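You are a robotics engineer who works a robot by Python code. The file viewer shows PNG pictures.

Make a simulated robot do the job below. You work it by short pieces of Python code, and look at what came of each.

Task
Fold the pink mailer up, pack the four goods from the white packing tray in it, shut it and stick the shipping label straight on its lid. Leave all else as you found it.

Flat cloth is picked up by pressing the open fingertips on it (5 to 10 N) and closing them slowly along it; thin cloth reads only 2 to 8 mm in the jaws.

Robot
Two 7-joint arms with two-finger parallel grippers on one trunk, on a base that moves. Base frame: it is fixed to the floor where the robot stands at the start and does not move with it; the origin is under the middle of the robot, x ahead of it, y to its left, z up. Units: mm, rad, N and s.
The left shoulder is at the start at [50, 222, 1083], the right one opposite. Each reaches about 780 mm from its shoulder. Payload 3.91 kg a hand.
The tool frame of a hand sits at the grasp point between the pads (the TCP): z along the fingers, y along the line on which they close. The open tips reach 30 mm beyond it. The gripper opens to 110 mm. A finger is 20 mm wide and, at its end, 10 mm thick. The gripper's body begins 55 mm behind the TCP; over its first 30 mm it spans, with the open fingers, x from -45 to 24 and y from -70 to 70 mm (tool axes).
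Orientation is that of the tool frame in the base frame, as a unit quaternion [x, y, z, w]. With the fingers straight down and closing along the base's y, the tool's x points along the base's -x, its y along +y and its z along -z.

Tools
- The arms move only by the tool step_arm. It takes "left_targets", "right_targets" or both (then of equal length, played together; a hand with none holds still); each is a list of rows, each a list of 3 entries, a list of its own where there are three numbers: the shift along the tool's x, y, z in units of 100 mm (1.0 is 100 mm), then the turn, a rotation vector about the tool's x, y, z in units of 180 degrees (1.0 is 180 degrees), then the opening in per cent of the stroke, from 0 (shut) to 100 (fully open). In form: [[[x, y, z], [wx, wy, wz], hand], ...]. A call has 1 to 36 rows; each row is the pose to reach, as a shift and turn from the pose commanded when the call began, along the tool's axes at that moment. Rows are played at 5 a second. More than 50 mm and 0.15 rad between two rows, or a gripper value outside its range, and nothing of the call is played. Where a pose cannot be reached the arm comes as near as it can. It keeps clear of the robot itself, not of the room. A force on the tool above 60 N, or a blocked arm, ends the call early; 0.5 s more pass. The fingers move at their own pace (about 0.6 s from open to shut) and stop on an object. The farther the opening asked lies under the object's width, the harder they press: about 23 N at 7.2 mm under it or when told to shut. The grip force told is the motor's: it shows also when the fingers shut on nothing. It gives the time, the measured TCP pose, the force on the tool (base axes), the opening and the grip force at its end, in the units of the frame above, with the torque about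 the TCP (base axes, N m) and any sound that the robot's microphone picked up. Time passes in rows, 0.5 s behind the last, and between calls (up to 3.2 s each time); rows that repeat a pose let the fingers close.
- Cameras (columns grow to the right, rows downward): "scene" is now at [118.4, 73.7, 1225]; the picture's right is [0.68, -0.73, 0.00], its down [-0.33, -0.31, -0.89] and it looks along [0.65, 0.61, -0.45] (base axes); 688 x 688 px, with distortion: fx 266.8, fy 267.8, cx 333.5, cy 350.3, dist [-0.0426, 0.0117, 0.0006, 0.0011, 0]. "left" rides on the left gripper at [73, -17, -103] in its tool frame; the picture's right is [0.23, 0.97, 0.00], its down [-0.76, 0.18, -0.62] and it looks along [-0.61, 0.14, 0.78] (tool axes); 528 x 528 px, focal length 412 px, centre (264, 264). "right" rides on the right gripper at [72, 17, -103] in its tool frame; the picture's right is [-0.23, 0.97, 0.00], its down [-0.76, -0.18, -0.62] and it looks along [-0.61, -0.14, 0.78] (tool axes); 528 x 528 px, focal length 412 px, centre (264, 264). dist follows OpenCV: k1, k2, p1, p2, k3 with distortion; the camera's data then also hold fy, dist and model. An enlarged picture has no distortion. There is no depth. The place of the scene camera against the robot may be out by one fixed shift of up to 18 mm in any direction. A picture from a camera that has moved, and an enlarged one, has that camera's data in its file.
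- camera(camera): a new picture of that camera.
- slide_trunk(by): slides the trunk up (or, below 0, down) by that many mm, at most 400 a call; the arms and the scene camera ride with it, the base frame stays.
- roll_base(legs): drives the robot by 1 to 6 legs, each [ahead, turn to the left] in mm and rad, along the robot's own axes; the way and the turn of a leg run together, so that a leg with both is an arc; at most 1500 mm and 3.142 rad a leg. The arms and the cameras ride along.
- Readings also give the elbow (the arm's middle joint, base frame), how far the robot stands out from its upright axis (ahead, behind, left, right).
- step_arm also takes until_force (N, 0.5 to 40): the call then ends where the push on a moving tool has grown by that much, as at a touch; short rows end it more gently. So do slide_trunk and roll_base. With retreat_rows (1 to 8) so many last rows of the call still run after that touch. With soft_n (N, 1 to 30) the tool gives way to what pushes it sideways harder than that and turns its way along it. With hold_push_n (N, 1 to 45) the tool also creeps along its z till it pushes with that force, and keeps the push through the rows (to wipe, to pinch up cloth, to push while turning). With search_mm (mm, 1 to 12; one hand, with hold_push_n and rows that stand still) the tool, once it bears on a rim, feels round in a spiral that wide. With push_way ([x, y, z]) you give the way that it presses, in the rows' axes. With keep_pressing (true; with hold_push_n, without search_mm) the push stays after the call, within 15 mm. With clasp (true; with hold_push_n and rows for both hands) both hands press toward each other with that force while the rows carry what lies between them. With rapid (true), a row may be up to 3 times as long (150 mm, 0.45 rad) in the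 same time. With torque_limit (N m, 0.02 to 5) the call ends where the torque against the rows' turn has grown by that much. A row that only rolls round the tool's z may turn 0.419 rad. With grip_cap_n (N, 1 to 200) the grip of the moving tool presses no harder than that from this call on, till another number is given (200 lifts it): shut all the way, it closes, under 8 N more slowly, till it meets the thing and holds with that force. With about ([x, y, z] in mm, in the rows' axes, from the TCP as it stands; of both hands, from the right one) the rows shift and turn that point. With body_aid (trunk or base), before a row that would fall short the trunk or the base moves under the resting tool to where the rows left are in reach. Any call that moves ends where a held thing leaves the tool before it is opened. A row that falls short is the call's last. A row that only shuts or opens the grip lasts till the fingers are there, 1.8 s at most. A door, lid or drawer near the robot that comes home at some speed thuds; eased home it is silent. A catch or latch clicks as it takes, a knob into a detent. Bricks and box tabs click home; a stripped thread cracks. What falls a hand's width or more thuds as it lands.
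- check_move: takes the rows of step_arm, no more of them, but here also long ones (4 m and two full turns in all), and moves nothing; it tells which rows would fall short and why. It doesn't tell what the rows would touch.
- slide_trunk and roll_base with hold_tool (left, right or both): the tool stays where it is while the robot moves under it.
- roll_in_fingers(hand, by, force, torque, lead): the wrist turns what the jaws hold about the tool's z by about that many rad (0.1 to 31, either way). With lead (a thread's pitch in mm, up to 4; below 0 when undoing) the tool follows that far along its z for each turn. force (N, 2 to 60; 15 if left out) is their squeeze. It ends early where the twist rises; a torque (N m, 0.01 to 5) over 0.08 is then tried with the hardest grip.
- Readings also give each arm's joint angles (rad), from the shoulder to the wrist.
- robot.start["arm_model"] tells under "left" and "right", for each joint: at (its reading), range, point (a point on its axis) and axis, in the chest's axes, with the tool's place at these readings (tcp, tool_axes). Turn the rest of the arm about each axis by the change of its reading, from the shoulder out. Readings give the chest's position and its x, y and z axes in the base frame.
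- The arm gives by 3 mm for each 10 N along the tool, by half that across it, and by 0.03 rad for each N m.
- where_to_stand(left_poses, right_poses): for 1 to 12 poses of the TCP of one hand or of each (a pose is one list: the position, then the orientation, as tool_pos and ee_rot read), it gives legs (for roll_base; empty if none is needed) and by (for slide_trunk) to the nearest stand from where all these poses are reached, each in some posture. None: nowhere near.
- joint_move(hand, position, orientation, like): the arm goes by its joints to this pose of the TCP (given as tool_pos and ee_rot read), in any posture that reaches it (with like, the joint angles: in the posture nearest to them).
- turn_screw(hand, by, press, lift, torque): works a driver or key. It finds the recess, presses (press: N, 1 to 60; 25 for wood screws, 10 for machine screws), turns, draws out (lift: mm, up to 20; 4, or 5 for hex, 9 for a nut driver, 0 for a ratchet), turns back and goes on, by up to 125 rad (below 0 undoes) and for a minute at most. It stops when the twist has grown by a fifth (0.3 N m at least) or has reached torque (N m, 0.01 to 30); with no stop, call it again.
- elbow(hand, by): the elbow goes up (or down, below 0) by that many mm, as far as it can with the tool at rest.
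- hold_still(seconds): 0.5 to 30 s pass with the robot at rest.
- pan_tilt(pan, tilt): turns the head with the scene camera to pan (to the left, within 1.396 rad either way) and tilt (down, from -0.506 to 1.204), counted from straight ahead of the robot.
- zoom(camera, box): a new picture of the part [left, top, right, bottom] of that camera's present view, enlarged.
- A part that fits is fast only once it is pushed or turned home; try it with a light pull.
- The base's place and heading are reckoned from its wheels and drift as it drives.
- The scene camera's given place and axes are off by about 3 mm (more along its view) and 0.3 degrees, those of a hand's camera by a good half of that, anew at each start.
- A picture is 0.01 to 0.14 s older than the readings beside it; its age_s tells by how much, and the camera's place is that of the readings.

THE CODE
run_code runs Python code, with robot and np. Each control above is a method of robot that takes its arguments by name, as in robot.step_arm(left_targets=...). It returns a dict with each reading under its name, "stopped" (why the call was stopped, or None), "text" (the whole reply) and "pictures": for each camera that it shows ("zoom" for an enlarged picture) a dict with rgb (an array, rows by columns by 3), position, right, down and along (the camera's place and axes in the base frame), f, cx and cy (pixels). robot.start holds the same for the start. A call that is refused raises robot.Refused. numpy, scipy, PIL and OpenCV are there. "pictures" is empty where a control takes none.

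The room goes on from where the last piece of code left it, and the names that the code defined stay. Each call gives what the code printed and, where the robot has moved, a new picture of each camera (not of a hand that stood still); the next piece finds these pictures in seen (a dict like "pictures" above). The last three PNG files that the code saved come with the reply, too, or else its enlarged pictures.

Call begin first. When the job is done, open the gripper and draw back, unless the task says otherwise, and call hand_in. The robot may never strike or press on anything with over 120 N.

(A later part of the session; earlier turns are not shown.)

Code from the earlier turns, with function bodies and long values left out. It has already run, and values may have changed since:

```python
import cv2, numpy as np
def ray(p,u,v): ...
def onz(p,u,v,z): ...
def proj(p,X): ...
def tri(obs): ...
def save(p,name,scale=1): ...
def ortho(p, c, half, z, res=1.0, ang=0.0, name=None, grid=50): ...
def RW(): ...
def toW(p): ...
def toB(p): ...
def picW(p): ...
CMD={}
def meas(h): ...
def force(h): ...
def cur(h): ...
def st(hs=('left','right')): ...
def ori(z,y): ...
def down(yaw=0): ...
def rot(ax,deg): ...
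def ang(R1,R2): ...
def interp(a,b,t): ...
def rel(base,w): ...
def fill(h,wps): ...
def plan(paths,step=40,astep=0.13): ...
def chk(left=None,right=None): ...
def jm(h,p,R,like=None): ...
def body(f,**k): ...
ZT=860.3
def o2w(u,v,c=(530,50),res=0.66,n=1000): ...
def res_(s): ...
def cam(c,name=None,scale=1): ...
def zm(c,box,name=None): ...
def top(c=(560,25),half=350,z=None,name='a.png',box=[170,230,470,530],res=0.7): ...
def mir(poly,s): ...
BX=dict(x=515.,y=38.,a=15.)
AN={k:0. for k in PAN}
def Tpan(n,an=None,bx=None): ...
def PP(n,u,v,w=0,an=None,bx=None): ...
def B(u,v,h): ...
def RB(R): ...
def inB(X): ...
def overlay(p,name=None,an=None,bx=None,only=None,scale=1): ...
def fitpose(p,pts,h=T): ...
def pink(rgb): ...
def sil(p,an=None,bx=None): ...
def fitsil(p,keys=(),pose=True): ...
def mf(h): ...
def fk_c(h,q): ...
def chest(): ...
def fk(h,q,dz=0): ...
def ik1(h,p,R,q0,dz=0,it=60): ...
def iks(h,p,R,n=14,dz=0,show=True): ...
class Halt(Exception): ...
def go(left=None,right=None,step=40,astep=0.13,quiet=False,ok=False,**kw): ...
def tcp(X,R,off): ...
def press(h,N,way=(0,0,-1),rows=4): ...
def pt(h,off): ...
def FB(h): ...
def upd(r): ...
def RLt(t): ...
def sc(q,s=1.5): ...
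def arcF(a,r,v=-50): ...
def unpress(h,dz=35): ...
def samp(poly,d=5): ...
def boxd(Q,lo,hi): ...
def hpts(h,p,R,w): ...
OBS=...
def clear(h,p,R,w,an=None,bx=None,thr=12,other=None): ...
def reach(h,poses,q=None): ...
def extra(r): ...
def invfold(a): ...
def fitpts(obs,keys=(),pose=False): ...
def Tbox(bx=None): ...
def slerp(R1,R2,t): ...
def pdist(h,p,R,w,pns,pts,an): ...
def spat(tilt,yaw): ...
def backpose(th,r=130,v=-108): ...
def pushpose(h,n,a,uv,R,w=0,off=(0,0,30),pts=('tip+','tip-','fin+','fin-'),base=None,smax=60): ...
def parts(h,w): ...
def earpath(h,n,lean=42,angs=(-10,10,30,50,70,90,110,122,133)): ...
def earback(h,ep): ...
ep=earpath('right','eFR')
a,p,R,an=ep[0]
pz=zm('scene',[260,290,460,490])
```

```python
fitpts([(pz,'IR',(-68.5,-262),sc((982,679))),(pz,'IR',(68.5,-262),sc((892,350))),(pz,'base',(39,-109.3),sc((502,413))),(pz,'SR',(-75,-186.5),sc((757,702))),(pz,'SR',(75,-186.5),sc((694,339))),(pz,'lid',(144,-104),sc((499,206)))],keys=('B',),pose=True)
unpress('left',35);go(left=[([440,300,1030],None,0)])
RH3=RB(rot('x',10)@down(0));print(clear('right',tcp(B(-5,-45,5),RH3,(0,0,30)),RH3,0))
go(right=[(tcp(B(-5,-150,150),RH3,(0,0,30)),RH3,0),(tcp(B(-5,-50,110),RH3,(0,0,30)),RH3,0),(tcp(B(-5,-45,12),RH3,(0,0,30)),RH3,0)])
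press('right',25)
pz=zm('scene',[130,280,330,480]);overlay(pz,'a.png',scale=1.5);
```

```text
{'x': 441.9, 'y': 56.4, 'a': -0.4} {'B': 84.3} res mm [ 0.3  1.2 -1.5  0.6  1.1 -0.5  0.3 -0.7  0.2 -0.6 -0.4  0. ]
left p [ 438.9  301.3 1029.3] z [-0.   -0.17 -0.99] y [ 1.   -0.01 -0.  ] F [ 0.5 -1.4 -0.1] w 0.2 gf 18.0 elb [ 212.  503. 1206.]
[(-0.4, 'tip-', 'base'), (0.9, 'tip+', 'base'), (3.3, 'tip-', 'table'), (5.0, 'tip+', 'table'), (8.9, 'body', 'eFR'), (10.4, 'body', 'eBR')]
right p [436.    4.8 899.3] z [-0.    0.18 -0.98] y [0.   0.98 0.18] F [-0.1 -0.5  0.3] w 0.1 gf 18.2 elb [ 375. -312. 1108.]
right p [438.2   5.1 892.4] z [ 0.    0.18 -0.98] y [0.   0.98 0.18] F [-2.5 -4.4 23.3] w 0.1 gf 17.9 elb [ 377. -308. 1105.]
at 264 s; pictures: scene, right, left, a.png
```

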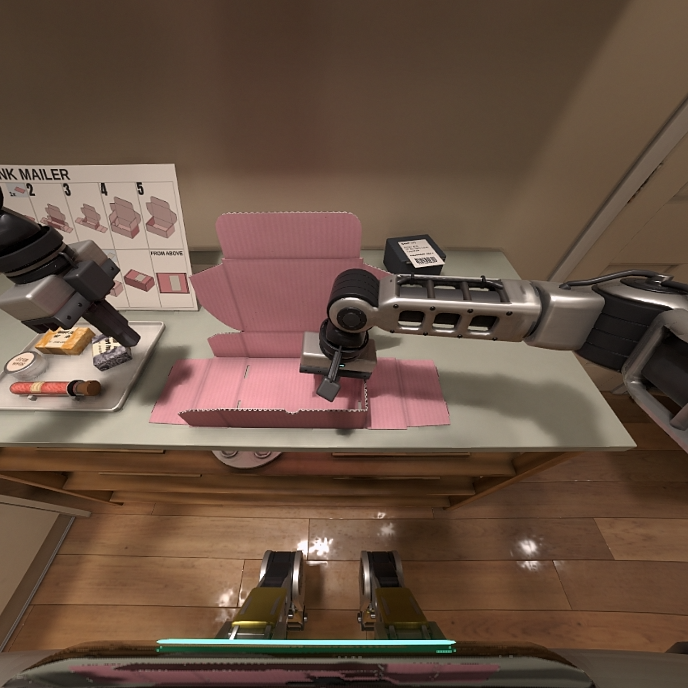

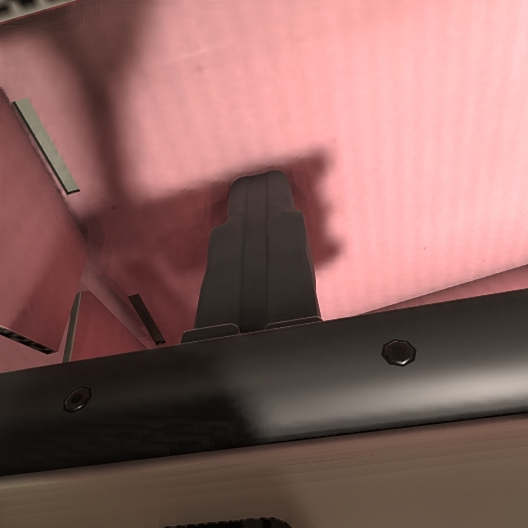

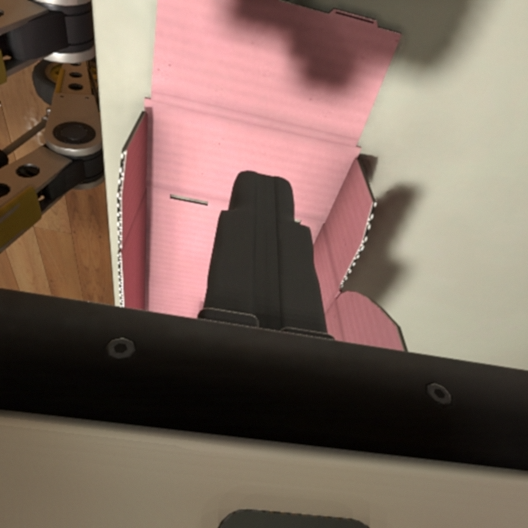

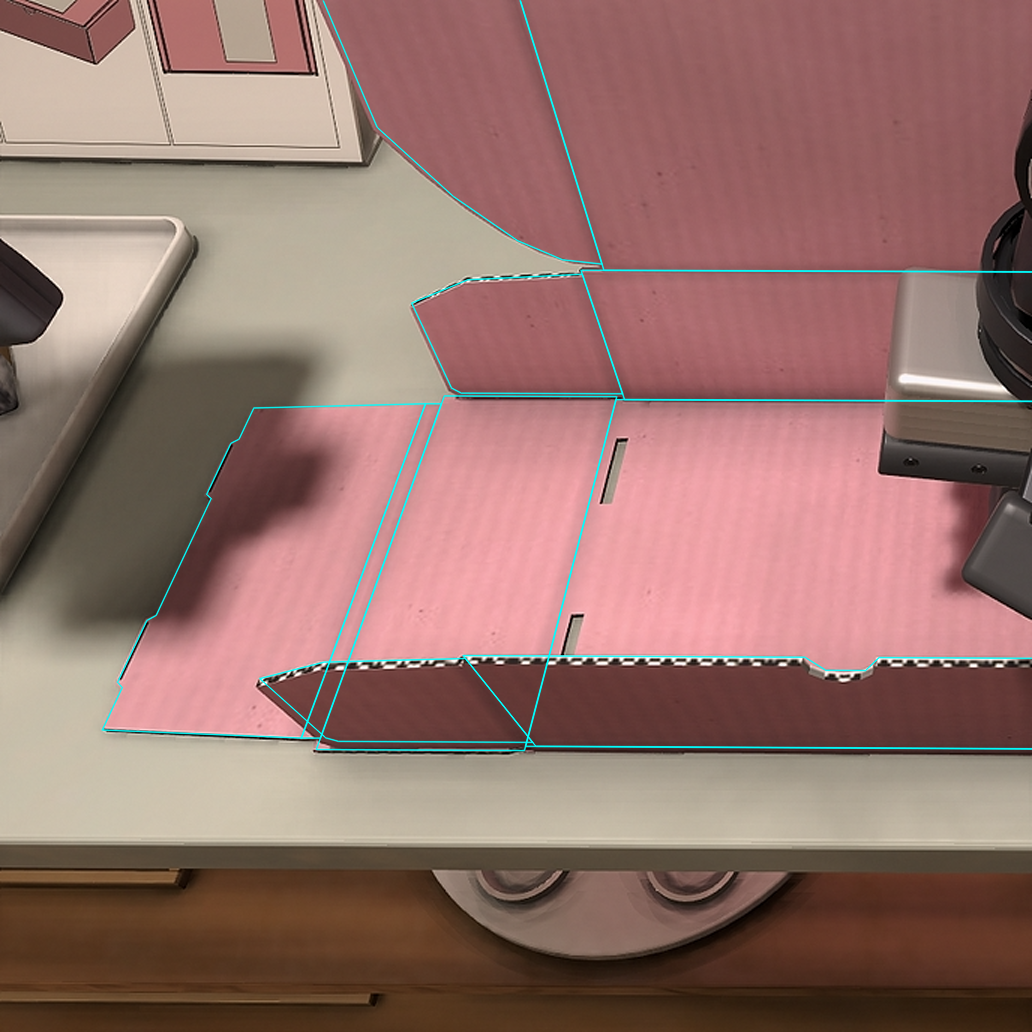

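```python
AN['B']=86;AN['eBR']=86
oth=(*meas('right'),0)
ep=earpath('left','eBL',lean=40,angs=(-12,10,30,50,70,90,110,124,136))
for a,p,R,an in ep: print('  ',a,inB(p+R[:,2]*30).round(0),[c for c in clear('left',p,R,0,an,thr=8,other=oth) if not(c[2]=='eBL' and c[1][:3] in('tip','fin'))])
a,p,R,an=ep[0]
go(left=[(p+[5,70,100],R,0),(p+[5,35,25],R,0),(p+[3,0,0],R,0)])
go(left=[(p,R,0) for a,p,R,an in ep]+[(ep[-1][1],ep[-1][2],0)],step=6,astep=0.06)
pz=zm('scene',[130,280,330,480]);overlay(pz,'a.png',an=ep[-1][3],scale=1.5);
earback('left',ep);AN['eBL']=90
ep=earpath('left','eFL',lean=40);a,p,R,an=ep[0]
go(left=[(p+[0,45,75],R,0),(p+[-4,10,5],R,0)])
go(left=[(p,R,0) for a,p,R,an in ep]+[(ep[-1][1],ep[-1][2],0)],step=6,astep=0.06)
earback('left',ep);AN['eFL']=90
go(left=[([440,330,1030],None,0)])
pz=zm('scene',[130,280,330,480]);overlay(pz,'b.png',scale=1.5);
```

```text
-12 [109. 153.  31.] []
   10 [ 85. 162.  32.] []
   30 [ 64. 160.  34.] []
   50 [ 49. 153.  35.] []
   70 [ 36. 141.  36.] []
   90 [ 29. 123.  36.] []
   110 [ 28. 106.  36.] []
   124 [31. 94. 36.] []
   136 [35. 87. 36.] [(5.3, 'body', 'dL')]
left p [554.7 230.6 912.1] z [-0.   -0.65 -0.76] y [ 1.   -0.01  0.  ] F [-0.4  0.1  0.6] w 0.2 gf 18.2 elb [ 290.  447. 1130.]
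left p [468.6 161.2 918.2] z [ 0.34 -0.55 -0.77] y [0.85 0.53 0.  ] F [-0.   2.  -0.1] w 0.2 gf 18.1 elb [ 239.  487. 1145.]
left p [334.3 241.6 920.2] z [-0.   -0.65 -0.76] y [ 1.   -0.01  0.  ] F [-0.3  0.   0. ] w 0.2 gf 18.3 elb [ 129.  521. 1185.]
left p [412.6 166.9 916.1] z [-0.   -0.65 -0.76] y [ 1.   -0.01  0.  ] F [-0.1  2.1  1.6] w 0.2 gf 18.3 elb [ 223.  494. 1139.]
left p [ 440.   331.4 1026.4] z [-0.   -0.65 -0.76] y [ 1.   -0.01  0.  ] F [0.7 0.1 0.2] w 0.2 gf 18.3 elb [ 160.  519. 1186.]
at 289 s; pictures: scene, left, a.png, b.png
```

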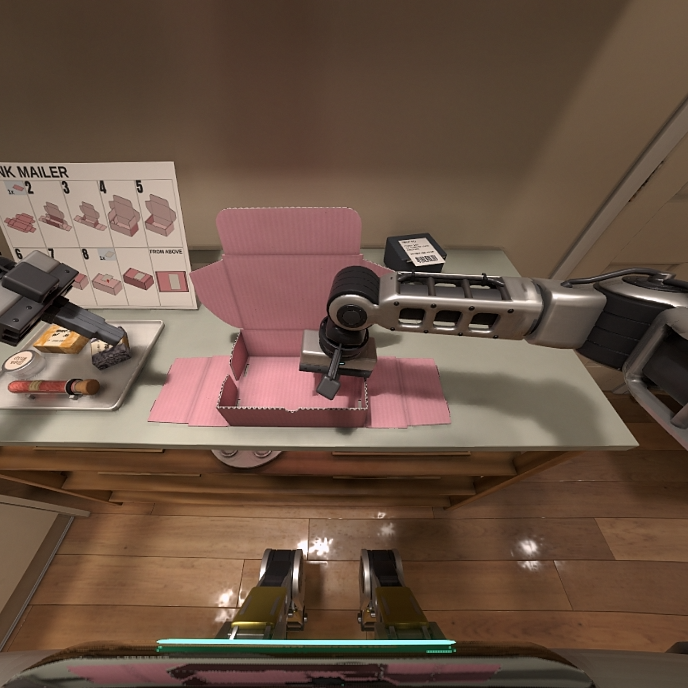

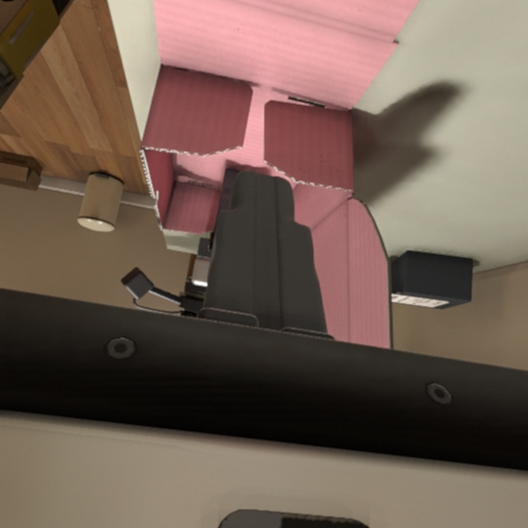

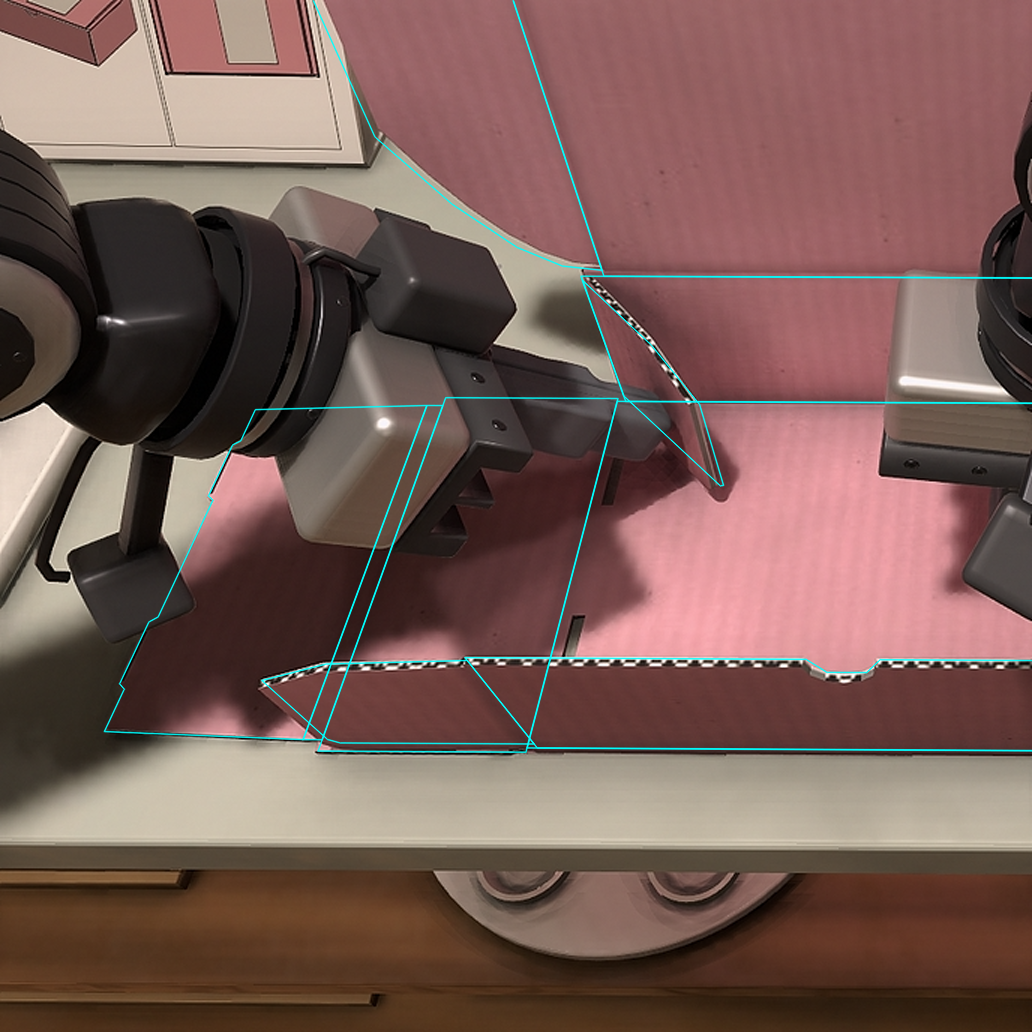

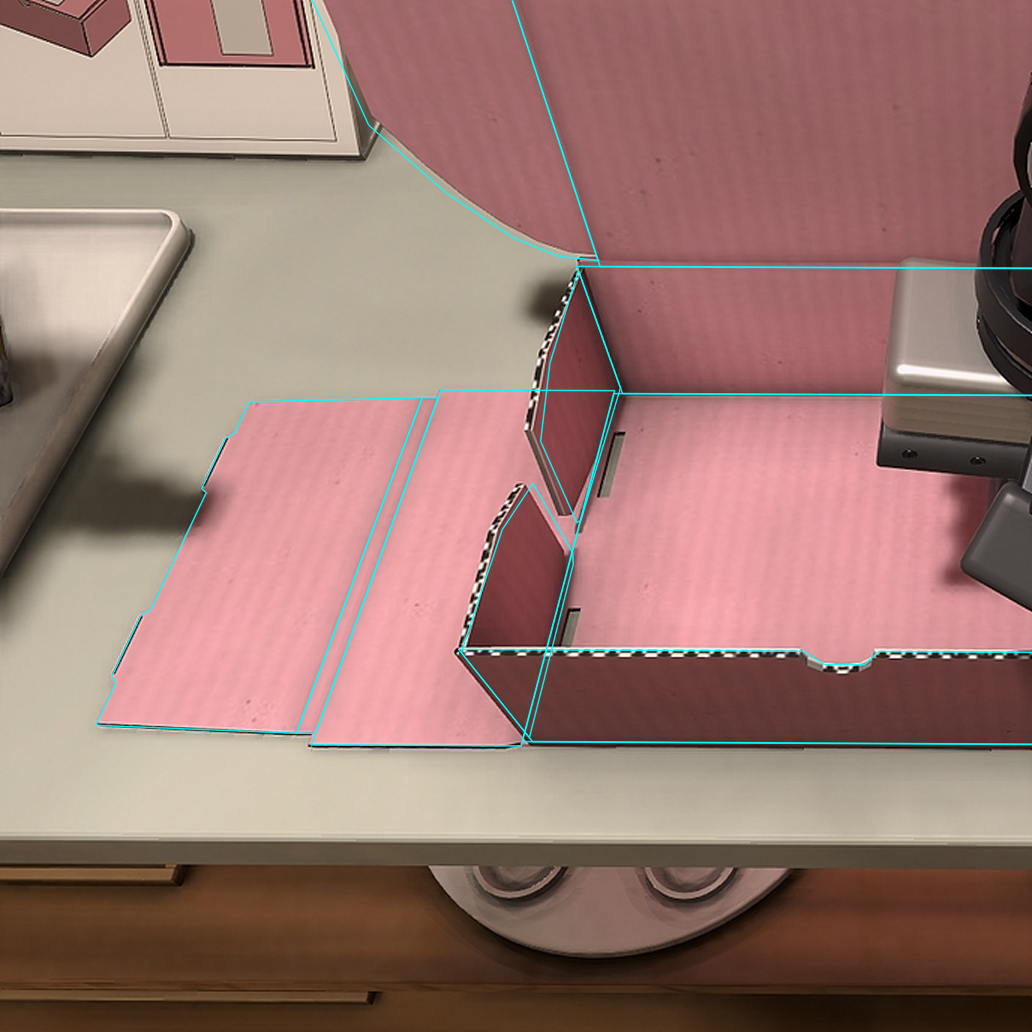

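```python
AN.update(B=85,eBL=87,eFL=89)
def RS(h,t):
    sg=1 if h=='left' else -1
    return RB(rot('x',-sg*t)@down(0))
def edgelift(h,N=5.5,hts=(3,7,12,18,24,30,36,42)):
    sg=1 if h=='left' else -1;O=(0,55*sg,30);R=RS(h,3.5)
    go(**{h:[(tcp(B(0,sg*272,110),R,O),R,110),(tcp(B(0,sg*272,9),R,O),R,110)]},quiet=True)
    go(**{h:[(tcp(B(0,sg*272,-4),R,O),R,110)]},step=1.5,until_force=2.5,quiet=True);h0=inB(pt(h,O))[2];print('table',inB(pt(h,O)))
    go(**{h:[(tcp(B(0,sg*266,h0-0.5),R,O),R,110)]*2},step=1.5,quiet=True);print(inB(pt(h,O)),FB(h))
    way=list(map(float,R.T@rot('z',BX['a'])@np.array([0,-sg,0.])))
    go(**{h:[(None,None,110)]*5},hold_push_n=N+1,push_way=way,quiet=True);print('edge',inB(pt(h,O)),(rot('z',-BX['a'])@force(h)).round(1))
    def arc(z): return B(0,sg*(116+np.sqrt(146**2-z*z)),z)
    CMD[h]=(tcp(arc(0),R,O),R)
    go(**{h:[(tcp(arc(z),R,O),R,110) for z in hts]},hold_push_n=N,push_way=way,quiet=True);print('up',inB(pt(h,O)),FB(h))
edgelift('left')
pz=zm('scene',[110,280,310,480]);overlay(pz,'a.png',scale=1.5);
```

```text
>> stopped in row 7 (left hand): the force on the tool changed by as much as was asked; the commanded pose now lies on the row's line, as far along as the tool got
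table [ -0.03  271.018   1.79 ]
[  0.084 268.661   0.472] [0.3 0.5 0.1]
edge [  0.339 264.398   0.286] [1.1 7.6 1.4]
up [  0.311 256.896  42.943] [-0.1 -0.5 -0.2]
at 299 s; pictures: scene, left, a.png
```

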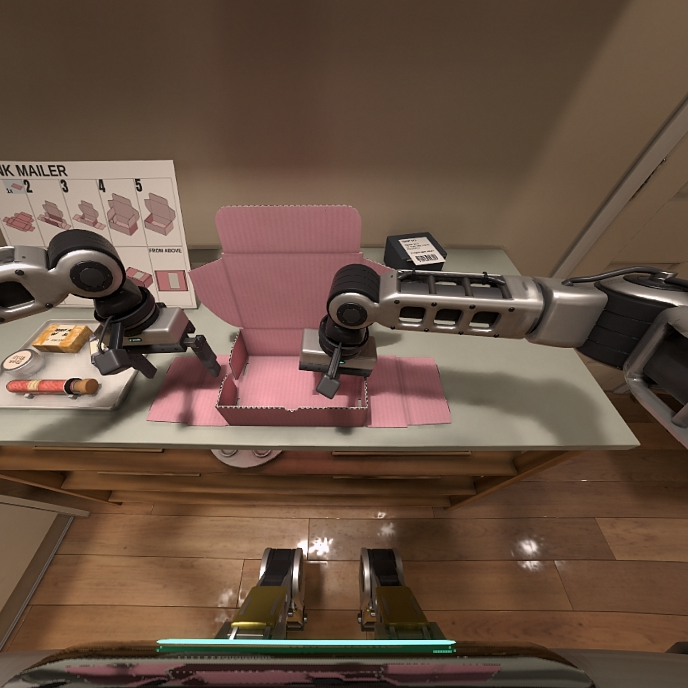

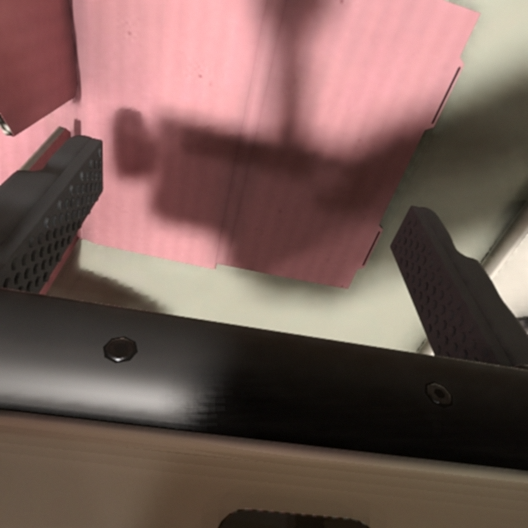

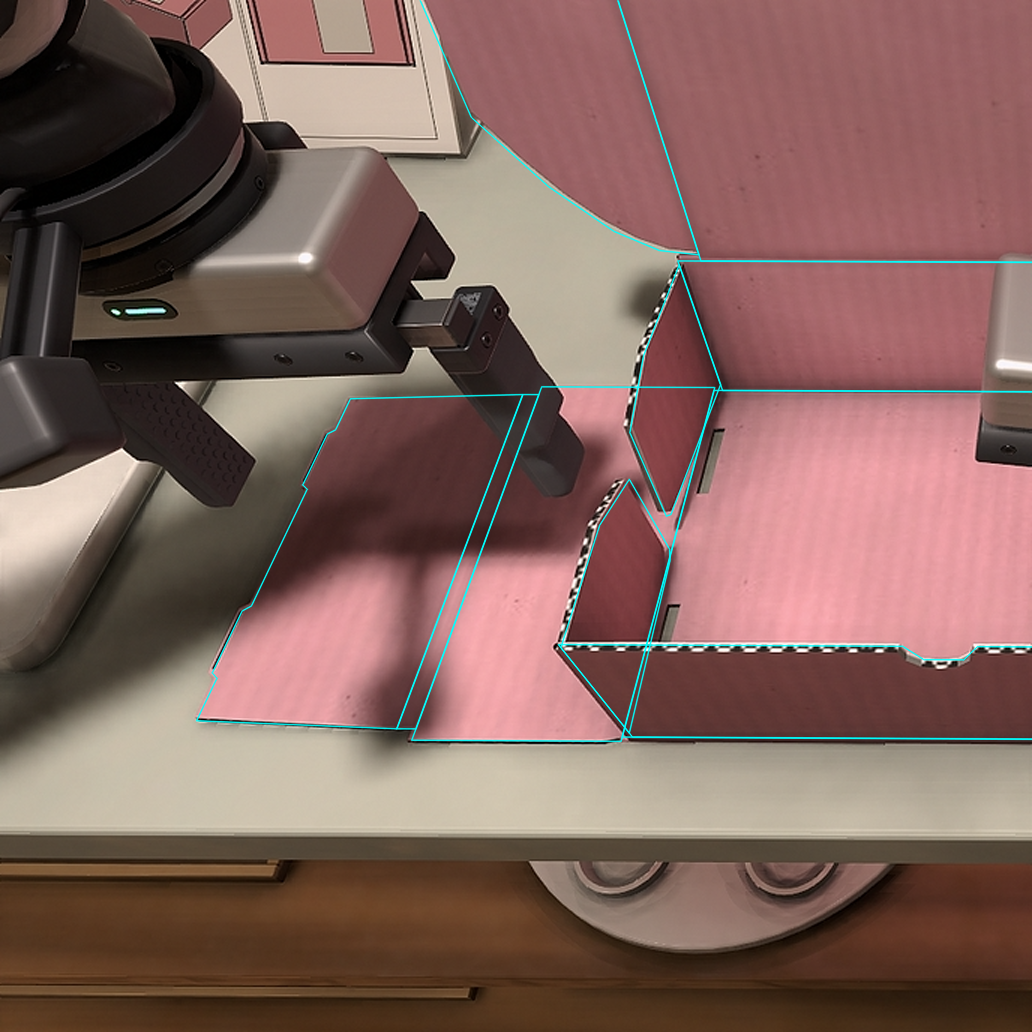

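```python
def edgelift(h,N=8,angs=(4,9,15,22,30,40),w=80):
    sg=1 if h=='left' else -1;O=(0,w/2*sg,30);R=RS(h,5)
    go(**{h:[(tcp(B(0,sg*271,50),R,O),R,w),(tcp(B(0,sg*271,7),R,O),R,w)]},quiet=True)
    go(**{h:[(tcp(B(0,sg*271,-4),R,O),R,w)]},step=1.5,until_force=2.5,quiet=True);h0=inB(pt(h,O))[2];print('table',inB(pt(h,O)))
    go(**{h:[(tcp(B(0,sg*266,h0-1.2),R,O),R,w)]*2},step=1.5,quiet=True);print(inB(pt(h,O)),FB(h))
    way=list(map(float,R.T@rot('z',BX['a'])@np.array([0,-sg,0.])))
    go(**{h:[(None,None,w)]*5},hold_push_n=N,push_way=way,quiet=True);print('edge',inB(pt(h,O)),(rot('z',-BX['a'])@force(h)).round(1))
    def arc(a): a=np.radians(a);return B(0,sg*(193+69*np.cos(a)-3*min(a/0.5,1)),69*np.sin(a))
    CMD[h]=(tcp(arc(0),R,O),R)
    go(**{h:[(tcp(arc(a),R,O),R,w) for a in angs]},quiet=True);print('up',inB(pt(h,O)),(rot('z',-BX['a'])@force(h)).round(1))
edgelift('left')
pz=zm('scene',[110,280,310,480]);overlay(pz,'a.png',scale=1.5);
```

```text
>> stopped in row 6 (left hand): the force on the tool changed by as much as was asked; the commanded pose now lies on the row's line, as far along as the tool got
table [ -0.094 270.751   0.265]
[ -0.74  268.152   0.412] [-0.2  3.5  2.9]
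edge [ -0.818 263.565   0.786] [-1.   5.6  3.3]
up [ -0.632 249.607  45.49 ] [-0.8 10.6  5.2]
at 306 s; pictures: scene, left, a.png
```

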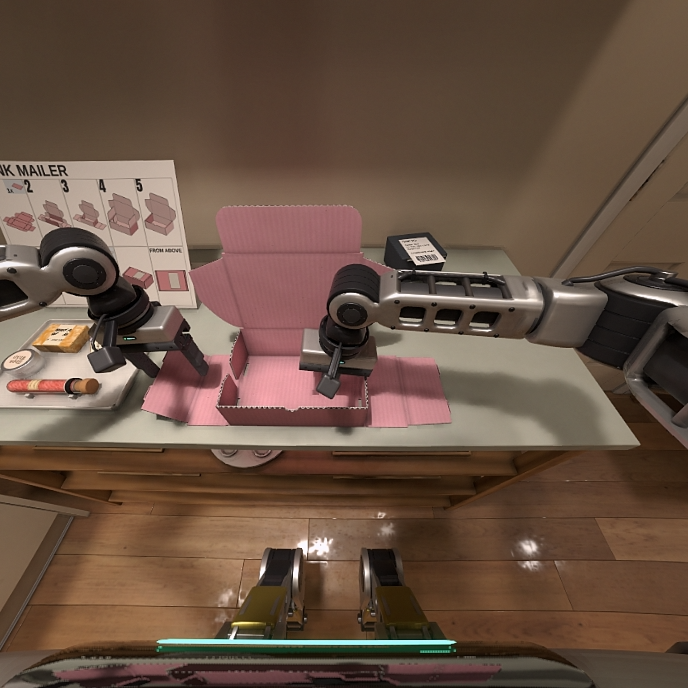

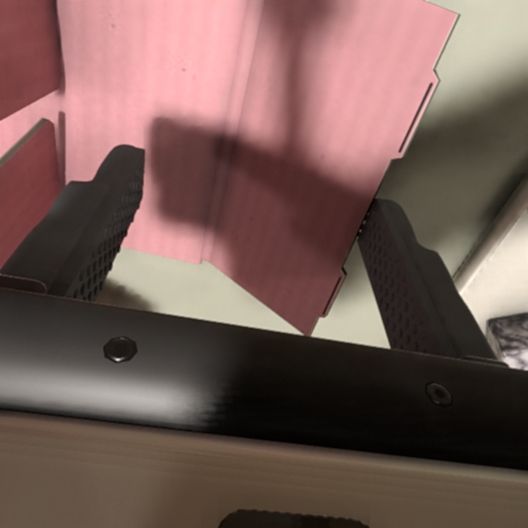

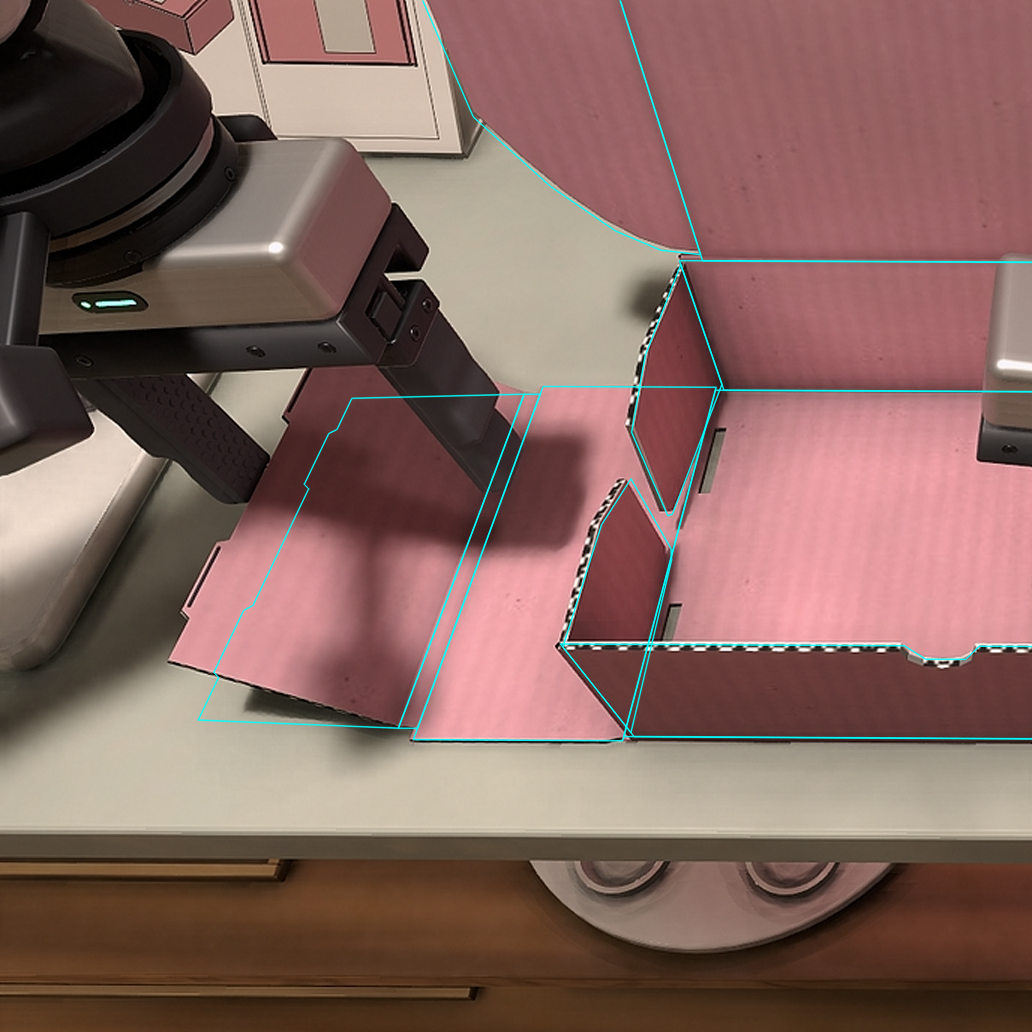

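```python
p,R=cur('left');print(inB(p))
def dB(du,dv,dh): return rot('z',BX['a'])@np.array([du,dv,dh],float)
go(left=[(p+dB(0,dv,dh),R,80) for dv,dh in ((-6,7),(-14,12),(-22,15),(-28,16),(-28,16))]);print(inB(pt('left',(0,40,30))))
pl=cam('left','b.png')
go(left=[(p+dB(0,dv,dh),R,80) for dv,dh in ((-15,15),(0,12),(15,15),(25,60))],step=8)
pz=zm('scene',[110,280,310,480]);AN.update(TL=17,IL=17);overlay(pz,'a.png',scale=1.5);
```

```text
[  0.    205.624  77.724]
left p [443.6 239.1 958.6] z [-0.   -0.06 -1.  ] y [-0.01  1.   -0.06] F [-2.3  7.  14.2] w 81.1 gf 4.0 elb [ 267.  476. 1154.]
[ -0.131 220.81   66.002]
left p [444.  287.3 997.2] z [-0.   -0.09 -1.  ] y [ 0.    1.   -0.09] F [-0.  -0.5  0.4] w 79.6 gf 0.1 elb [ 235.  494. 1170.]
at 310 s; pictures: scene, left, b.png, a.png
```

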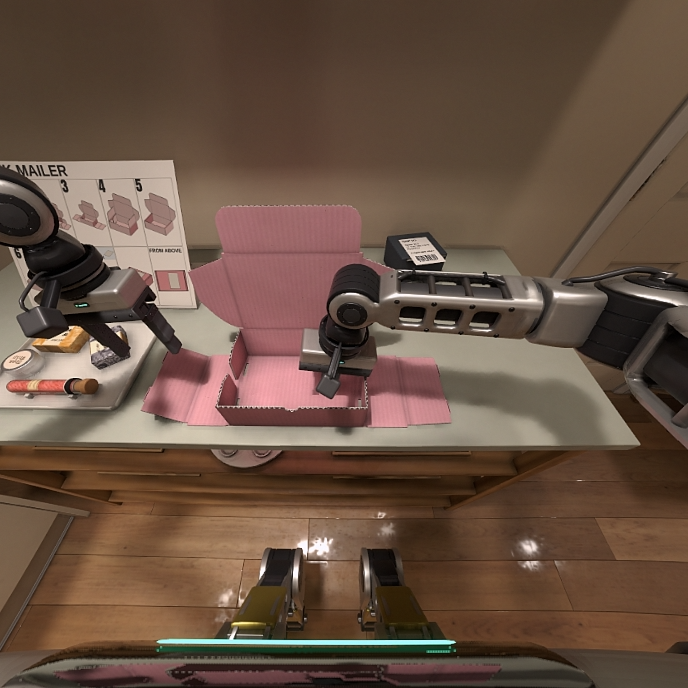

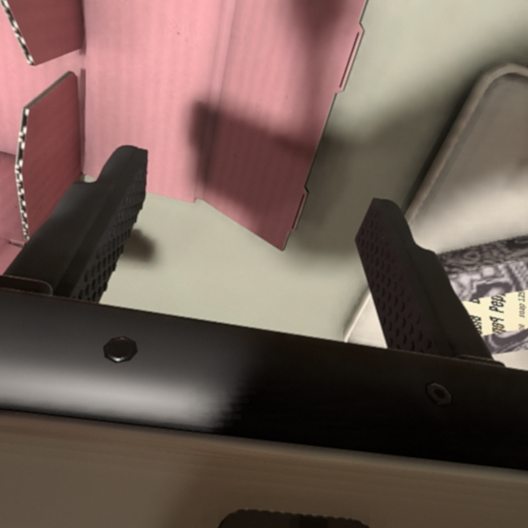

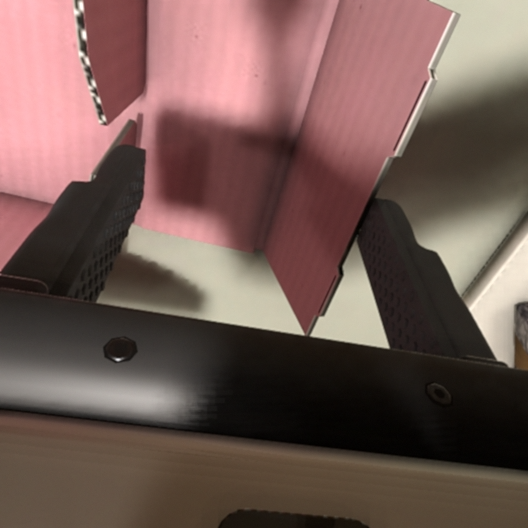

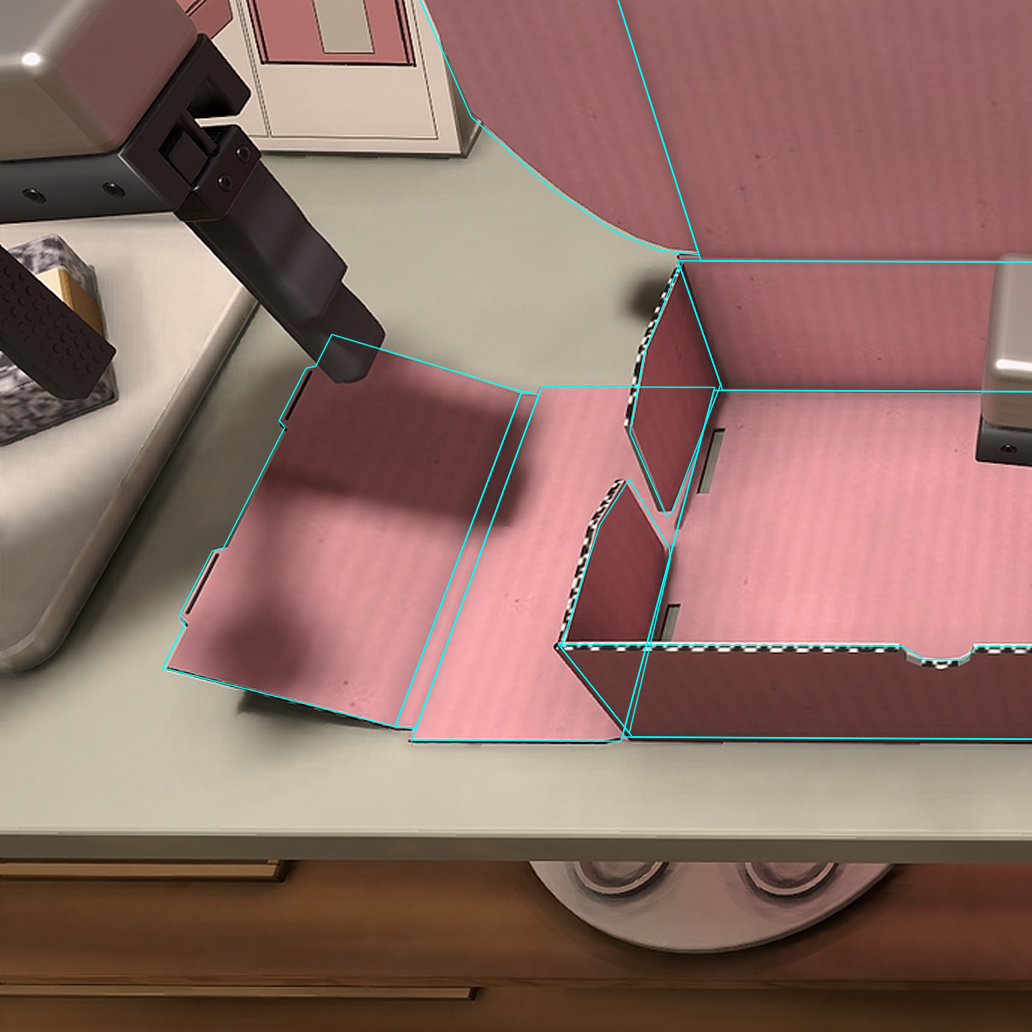

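```python
def sidepath(h,states,r=48):
    sg=1 if h=='left' else -1;s='L' if sg==1 else 'R';out=[]
    for S,tt,lean in states:
        base=dict(AN);base['S'+s]=S;base['T'+s]=tt/2
        p,R,an,_=pushpose(h,'I'+s,tt/2,(0,sg*(193+r)),RS(h,lean),base=base);out.append(((S,tt),p,R,an))
    return out
STS=[(0,40,48),(8,48,48),(20,52,48),(35,54,48),(50,55,46),(65,57,42),(80,60,36),(90,66,32),(90,80,26),(90,92,20),(90,102,15)]
sp=sidepath('left',STS);oth=(*meas('right'),0)
for a,p,R,an in sp: print('  ',a,inB(p+R[:,2]*30).round(0),[c for c in clear('left',p,R,0,an,thr=8,other=oth) if not(c[2]=='IL' and c[1][:3] in('tip','fin'))])
reach('left',[(sp[i][1],sp[i][2]) for i in (0,5,-1)]);
```

```text
(0, 40) [ -0. 238.  25.] [(3.9, 'body', 'goods'), (9.0, 'body2', 'goods'), (15.2, 'body', 'tray')]
   (8, 48) [  0. 228.  49.] []
   (20, 52) [ -0. 212.  74.] []
   (35, 54) [  0. 187.  97.] []
   (50, 55) [ -0. 157. 112.] []
   (65, 57) [  0. 124. 117.] []
   (80, 60) [  0.  91. 112.] []
   (90, 66) [  0.  70. 102.] []
   (90, 80) [-0. 66. 92.] []
   (90, 92) [ 0. 63. 83.] []
   (90, 102) [-0. 63. 74.] []
    left [444. 317. 906.] err 0.0 mg 0.64 [ 0.66  1.28 -0.99  1.57  2.23 -1.19 -0.08] [ 175.  506. 1124.]
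    left [443. 201. 999.] err 0.0 mg 0.55 [ 0.84  1.18 -0.9   1.96  1.92 -1.21  0.59] [ 209.  494. 1121.]
    left [442. 127. 964.] err 0.0 mg 0.49 [ 1.26  0.83 -1.37  2.02  1.48 -1.39  1.15] [ 311.  432. 1135.]
at 310 s; pictures: none, as the robot has not moved
```

```python
(_,p,R,an),=sidepath('left',[(0,27,47)]);print(inB(p+R[:,2]*30),clear('left',p,R,0,thr=8))
go(left=[(p-R[:,2]*60+[0,0,50],R,0),(p-R[:,2]*60,R,0)])
go(left=[(p,R,0)],step=8)
go(left=[(p,R,0) for a,p,R,an in sp[:5]],step=7,astep=0.06)
pz=zm('scene',[110,250,340,480]);overlay(pz,'a.png',an=sp[4][3],scale=1.5);
go(left=[(p,R,0) for a,p,R,an in sp[5:8]],step=7,astep=0.06)
pz=zm('scene',[110,250,340,480]);overlay(pz,'b.png',an=sp[7][3],scale=1.5);
```

```text
[ -0.    246.711   4.479] [(-13.3, 'body', 'goods'), (-9.6, 'body2', 'goods'), (-3.7, 'body', 'tray'), (-2.8, 'tip+', 'table'), (4.5, 'tip-', 'table')]
left p [444.1 370.1 924.9] z [-0.01 -0.73 -0.68] y [ 0.01  0.68 -0.73] F [-0.   0.4 -0.3] w 0.1 gf 18.2 elb [ 175.  511. 1157.]
left p [442.9 329.4 887.2] z [-0.   -0.73 -0.68] y [-0.    0.68 -0.73] F [-2.   7.5  7.5] w 0.1 gf 17.7 elb [ 189.  510. 1144.]
left p [443.6 235.  992.8] z [-0.   -0.72 -0.69] y [ 0.    0.69 -0.72] F [ 0.3  0.9 -0.5] w 0.1 gf 17.7 elb [ 195.  509. 1162.]
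left p [443.3 141.8 988. ] z [-0.   -0.54 -0.84] y [ 0.    0.84 -0.54] F [-1.   0.4  2.1] w 0.1 gf 18.4 elb [ 266.  471. 1156.]
at 322 s; pictures: scene, left, a.png, b.png
```

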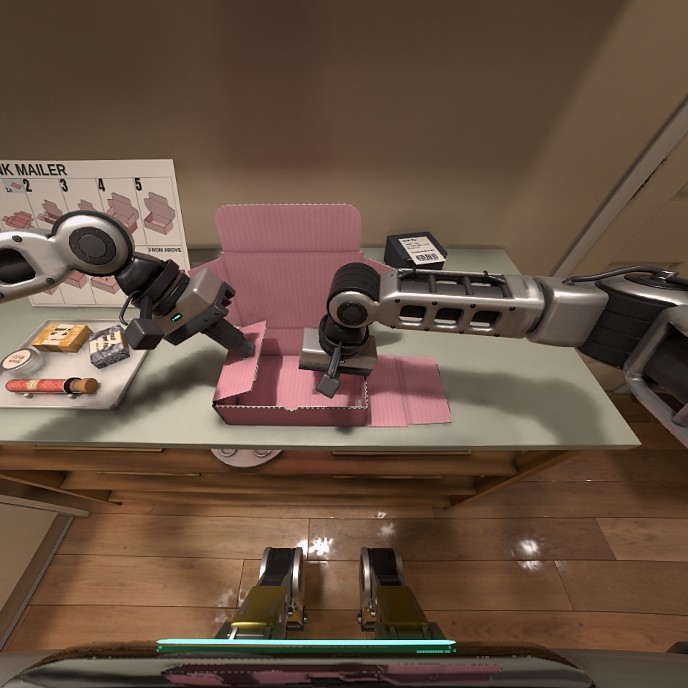

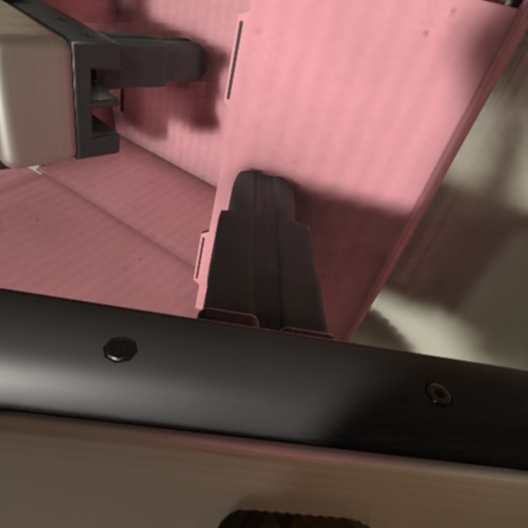

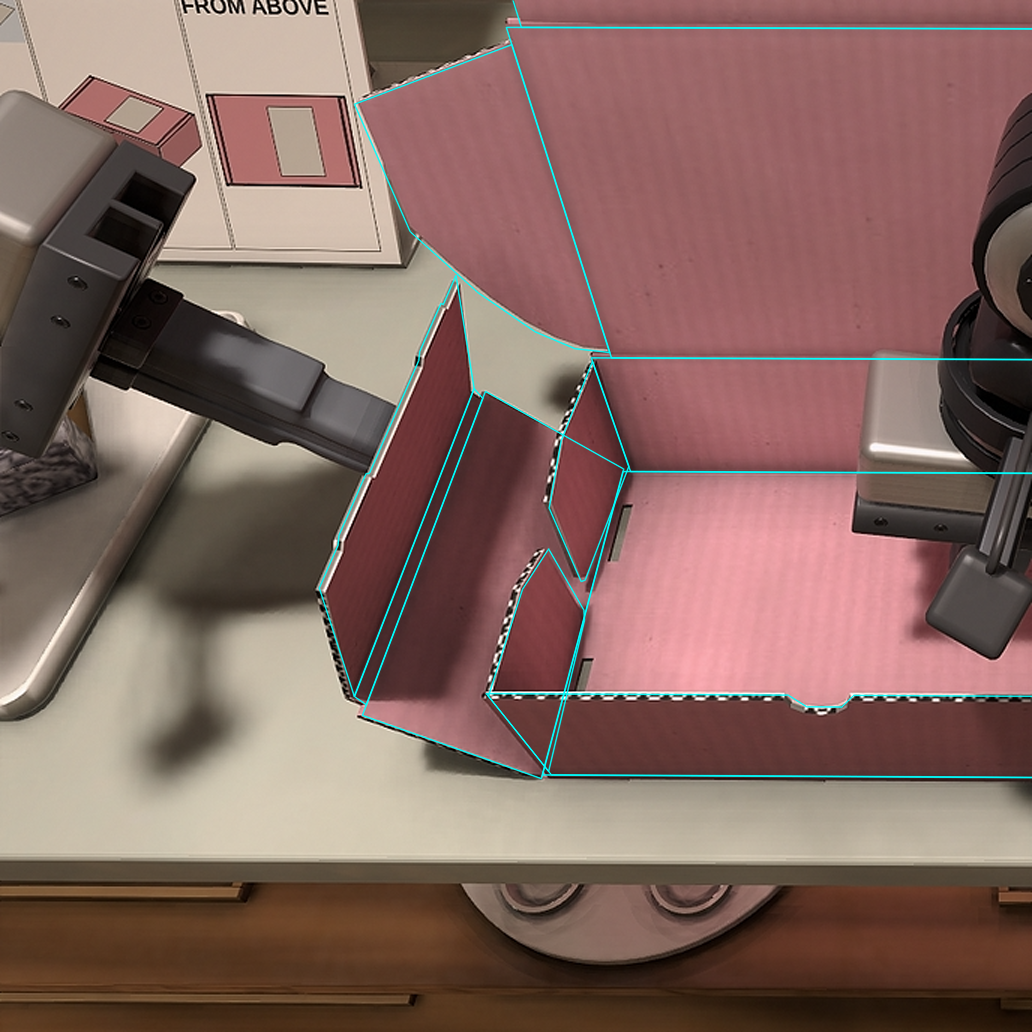

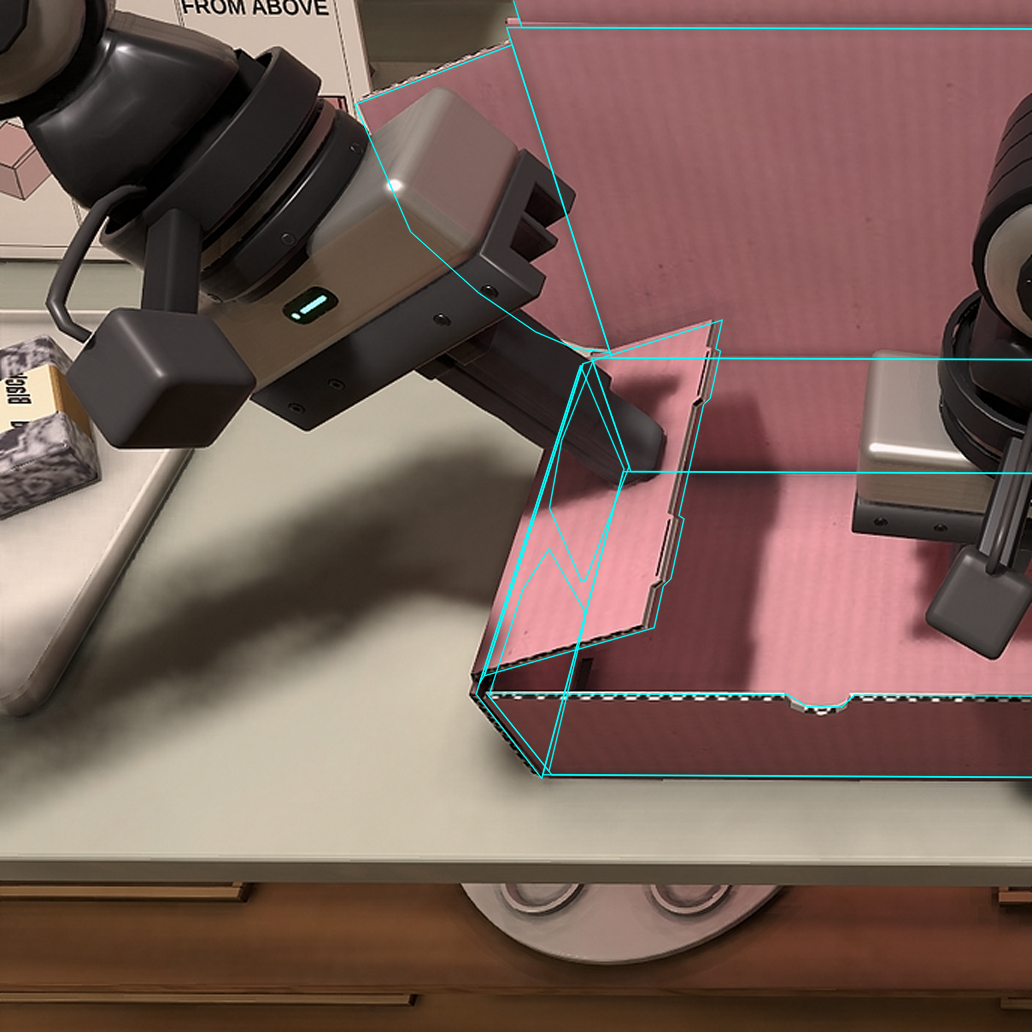

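```python
go(left=[(p,R,0) for a,p,R,an in sp[8:]]+[(sp[-1][1],sp[-1][2],0)],step=6,astep=0.06)
pz=zm('scene',[110,250,340,480]);overlay(pz,'a.png',an=sp[-1][3],scale=1.5);
go(left=[(sp[i][1]+[0,0,dz],sp[i][2],0) for i,dz in ((9,0),(8,3),(7,6),(6,10),(5,15),(4,25))]+[(sp[4][1]+[0,50,50],sp[4][2],0)],step=10,astep=0.08)
AN.update(SL=60,TL=30,IL=30)
pz=zm('scene',[110,250,340,480]);overlay(pz,'b.png',scale=1.5);
```

```text
left p [444.4 127.8 963.5] z [ 0.   -0.26 -0.96] y [-0.    0.96 -0.26] F [ 0.7 -1.3  2.3] w 0.1 gf 17.6 elb [ 315.  437. 1161.]
left p [ 443.1  286.1 1041.1] z [ 0.   -0.72 -0.69] y [ 0.    0.69 -0.72] F [-0.3  0.3 -0.3] w 0.1 gf 18.0 elb [ 169.  517. 1179.]
at 329 s; pictures: scene, left, a.png, b.png
```

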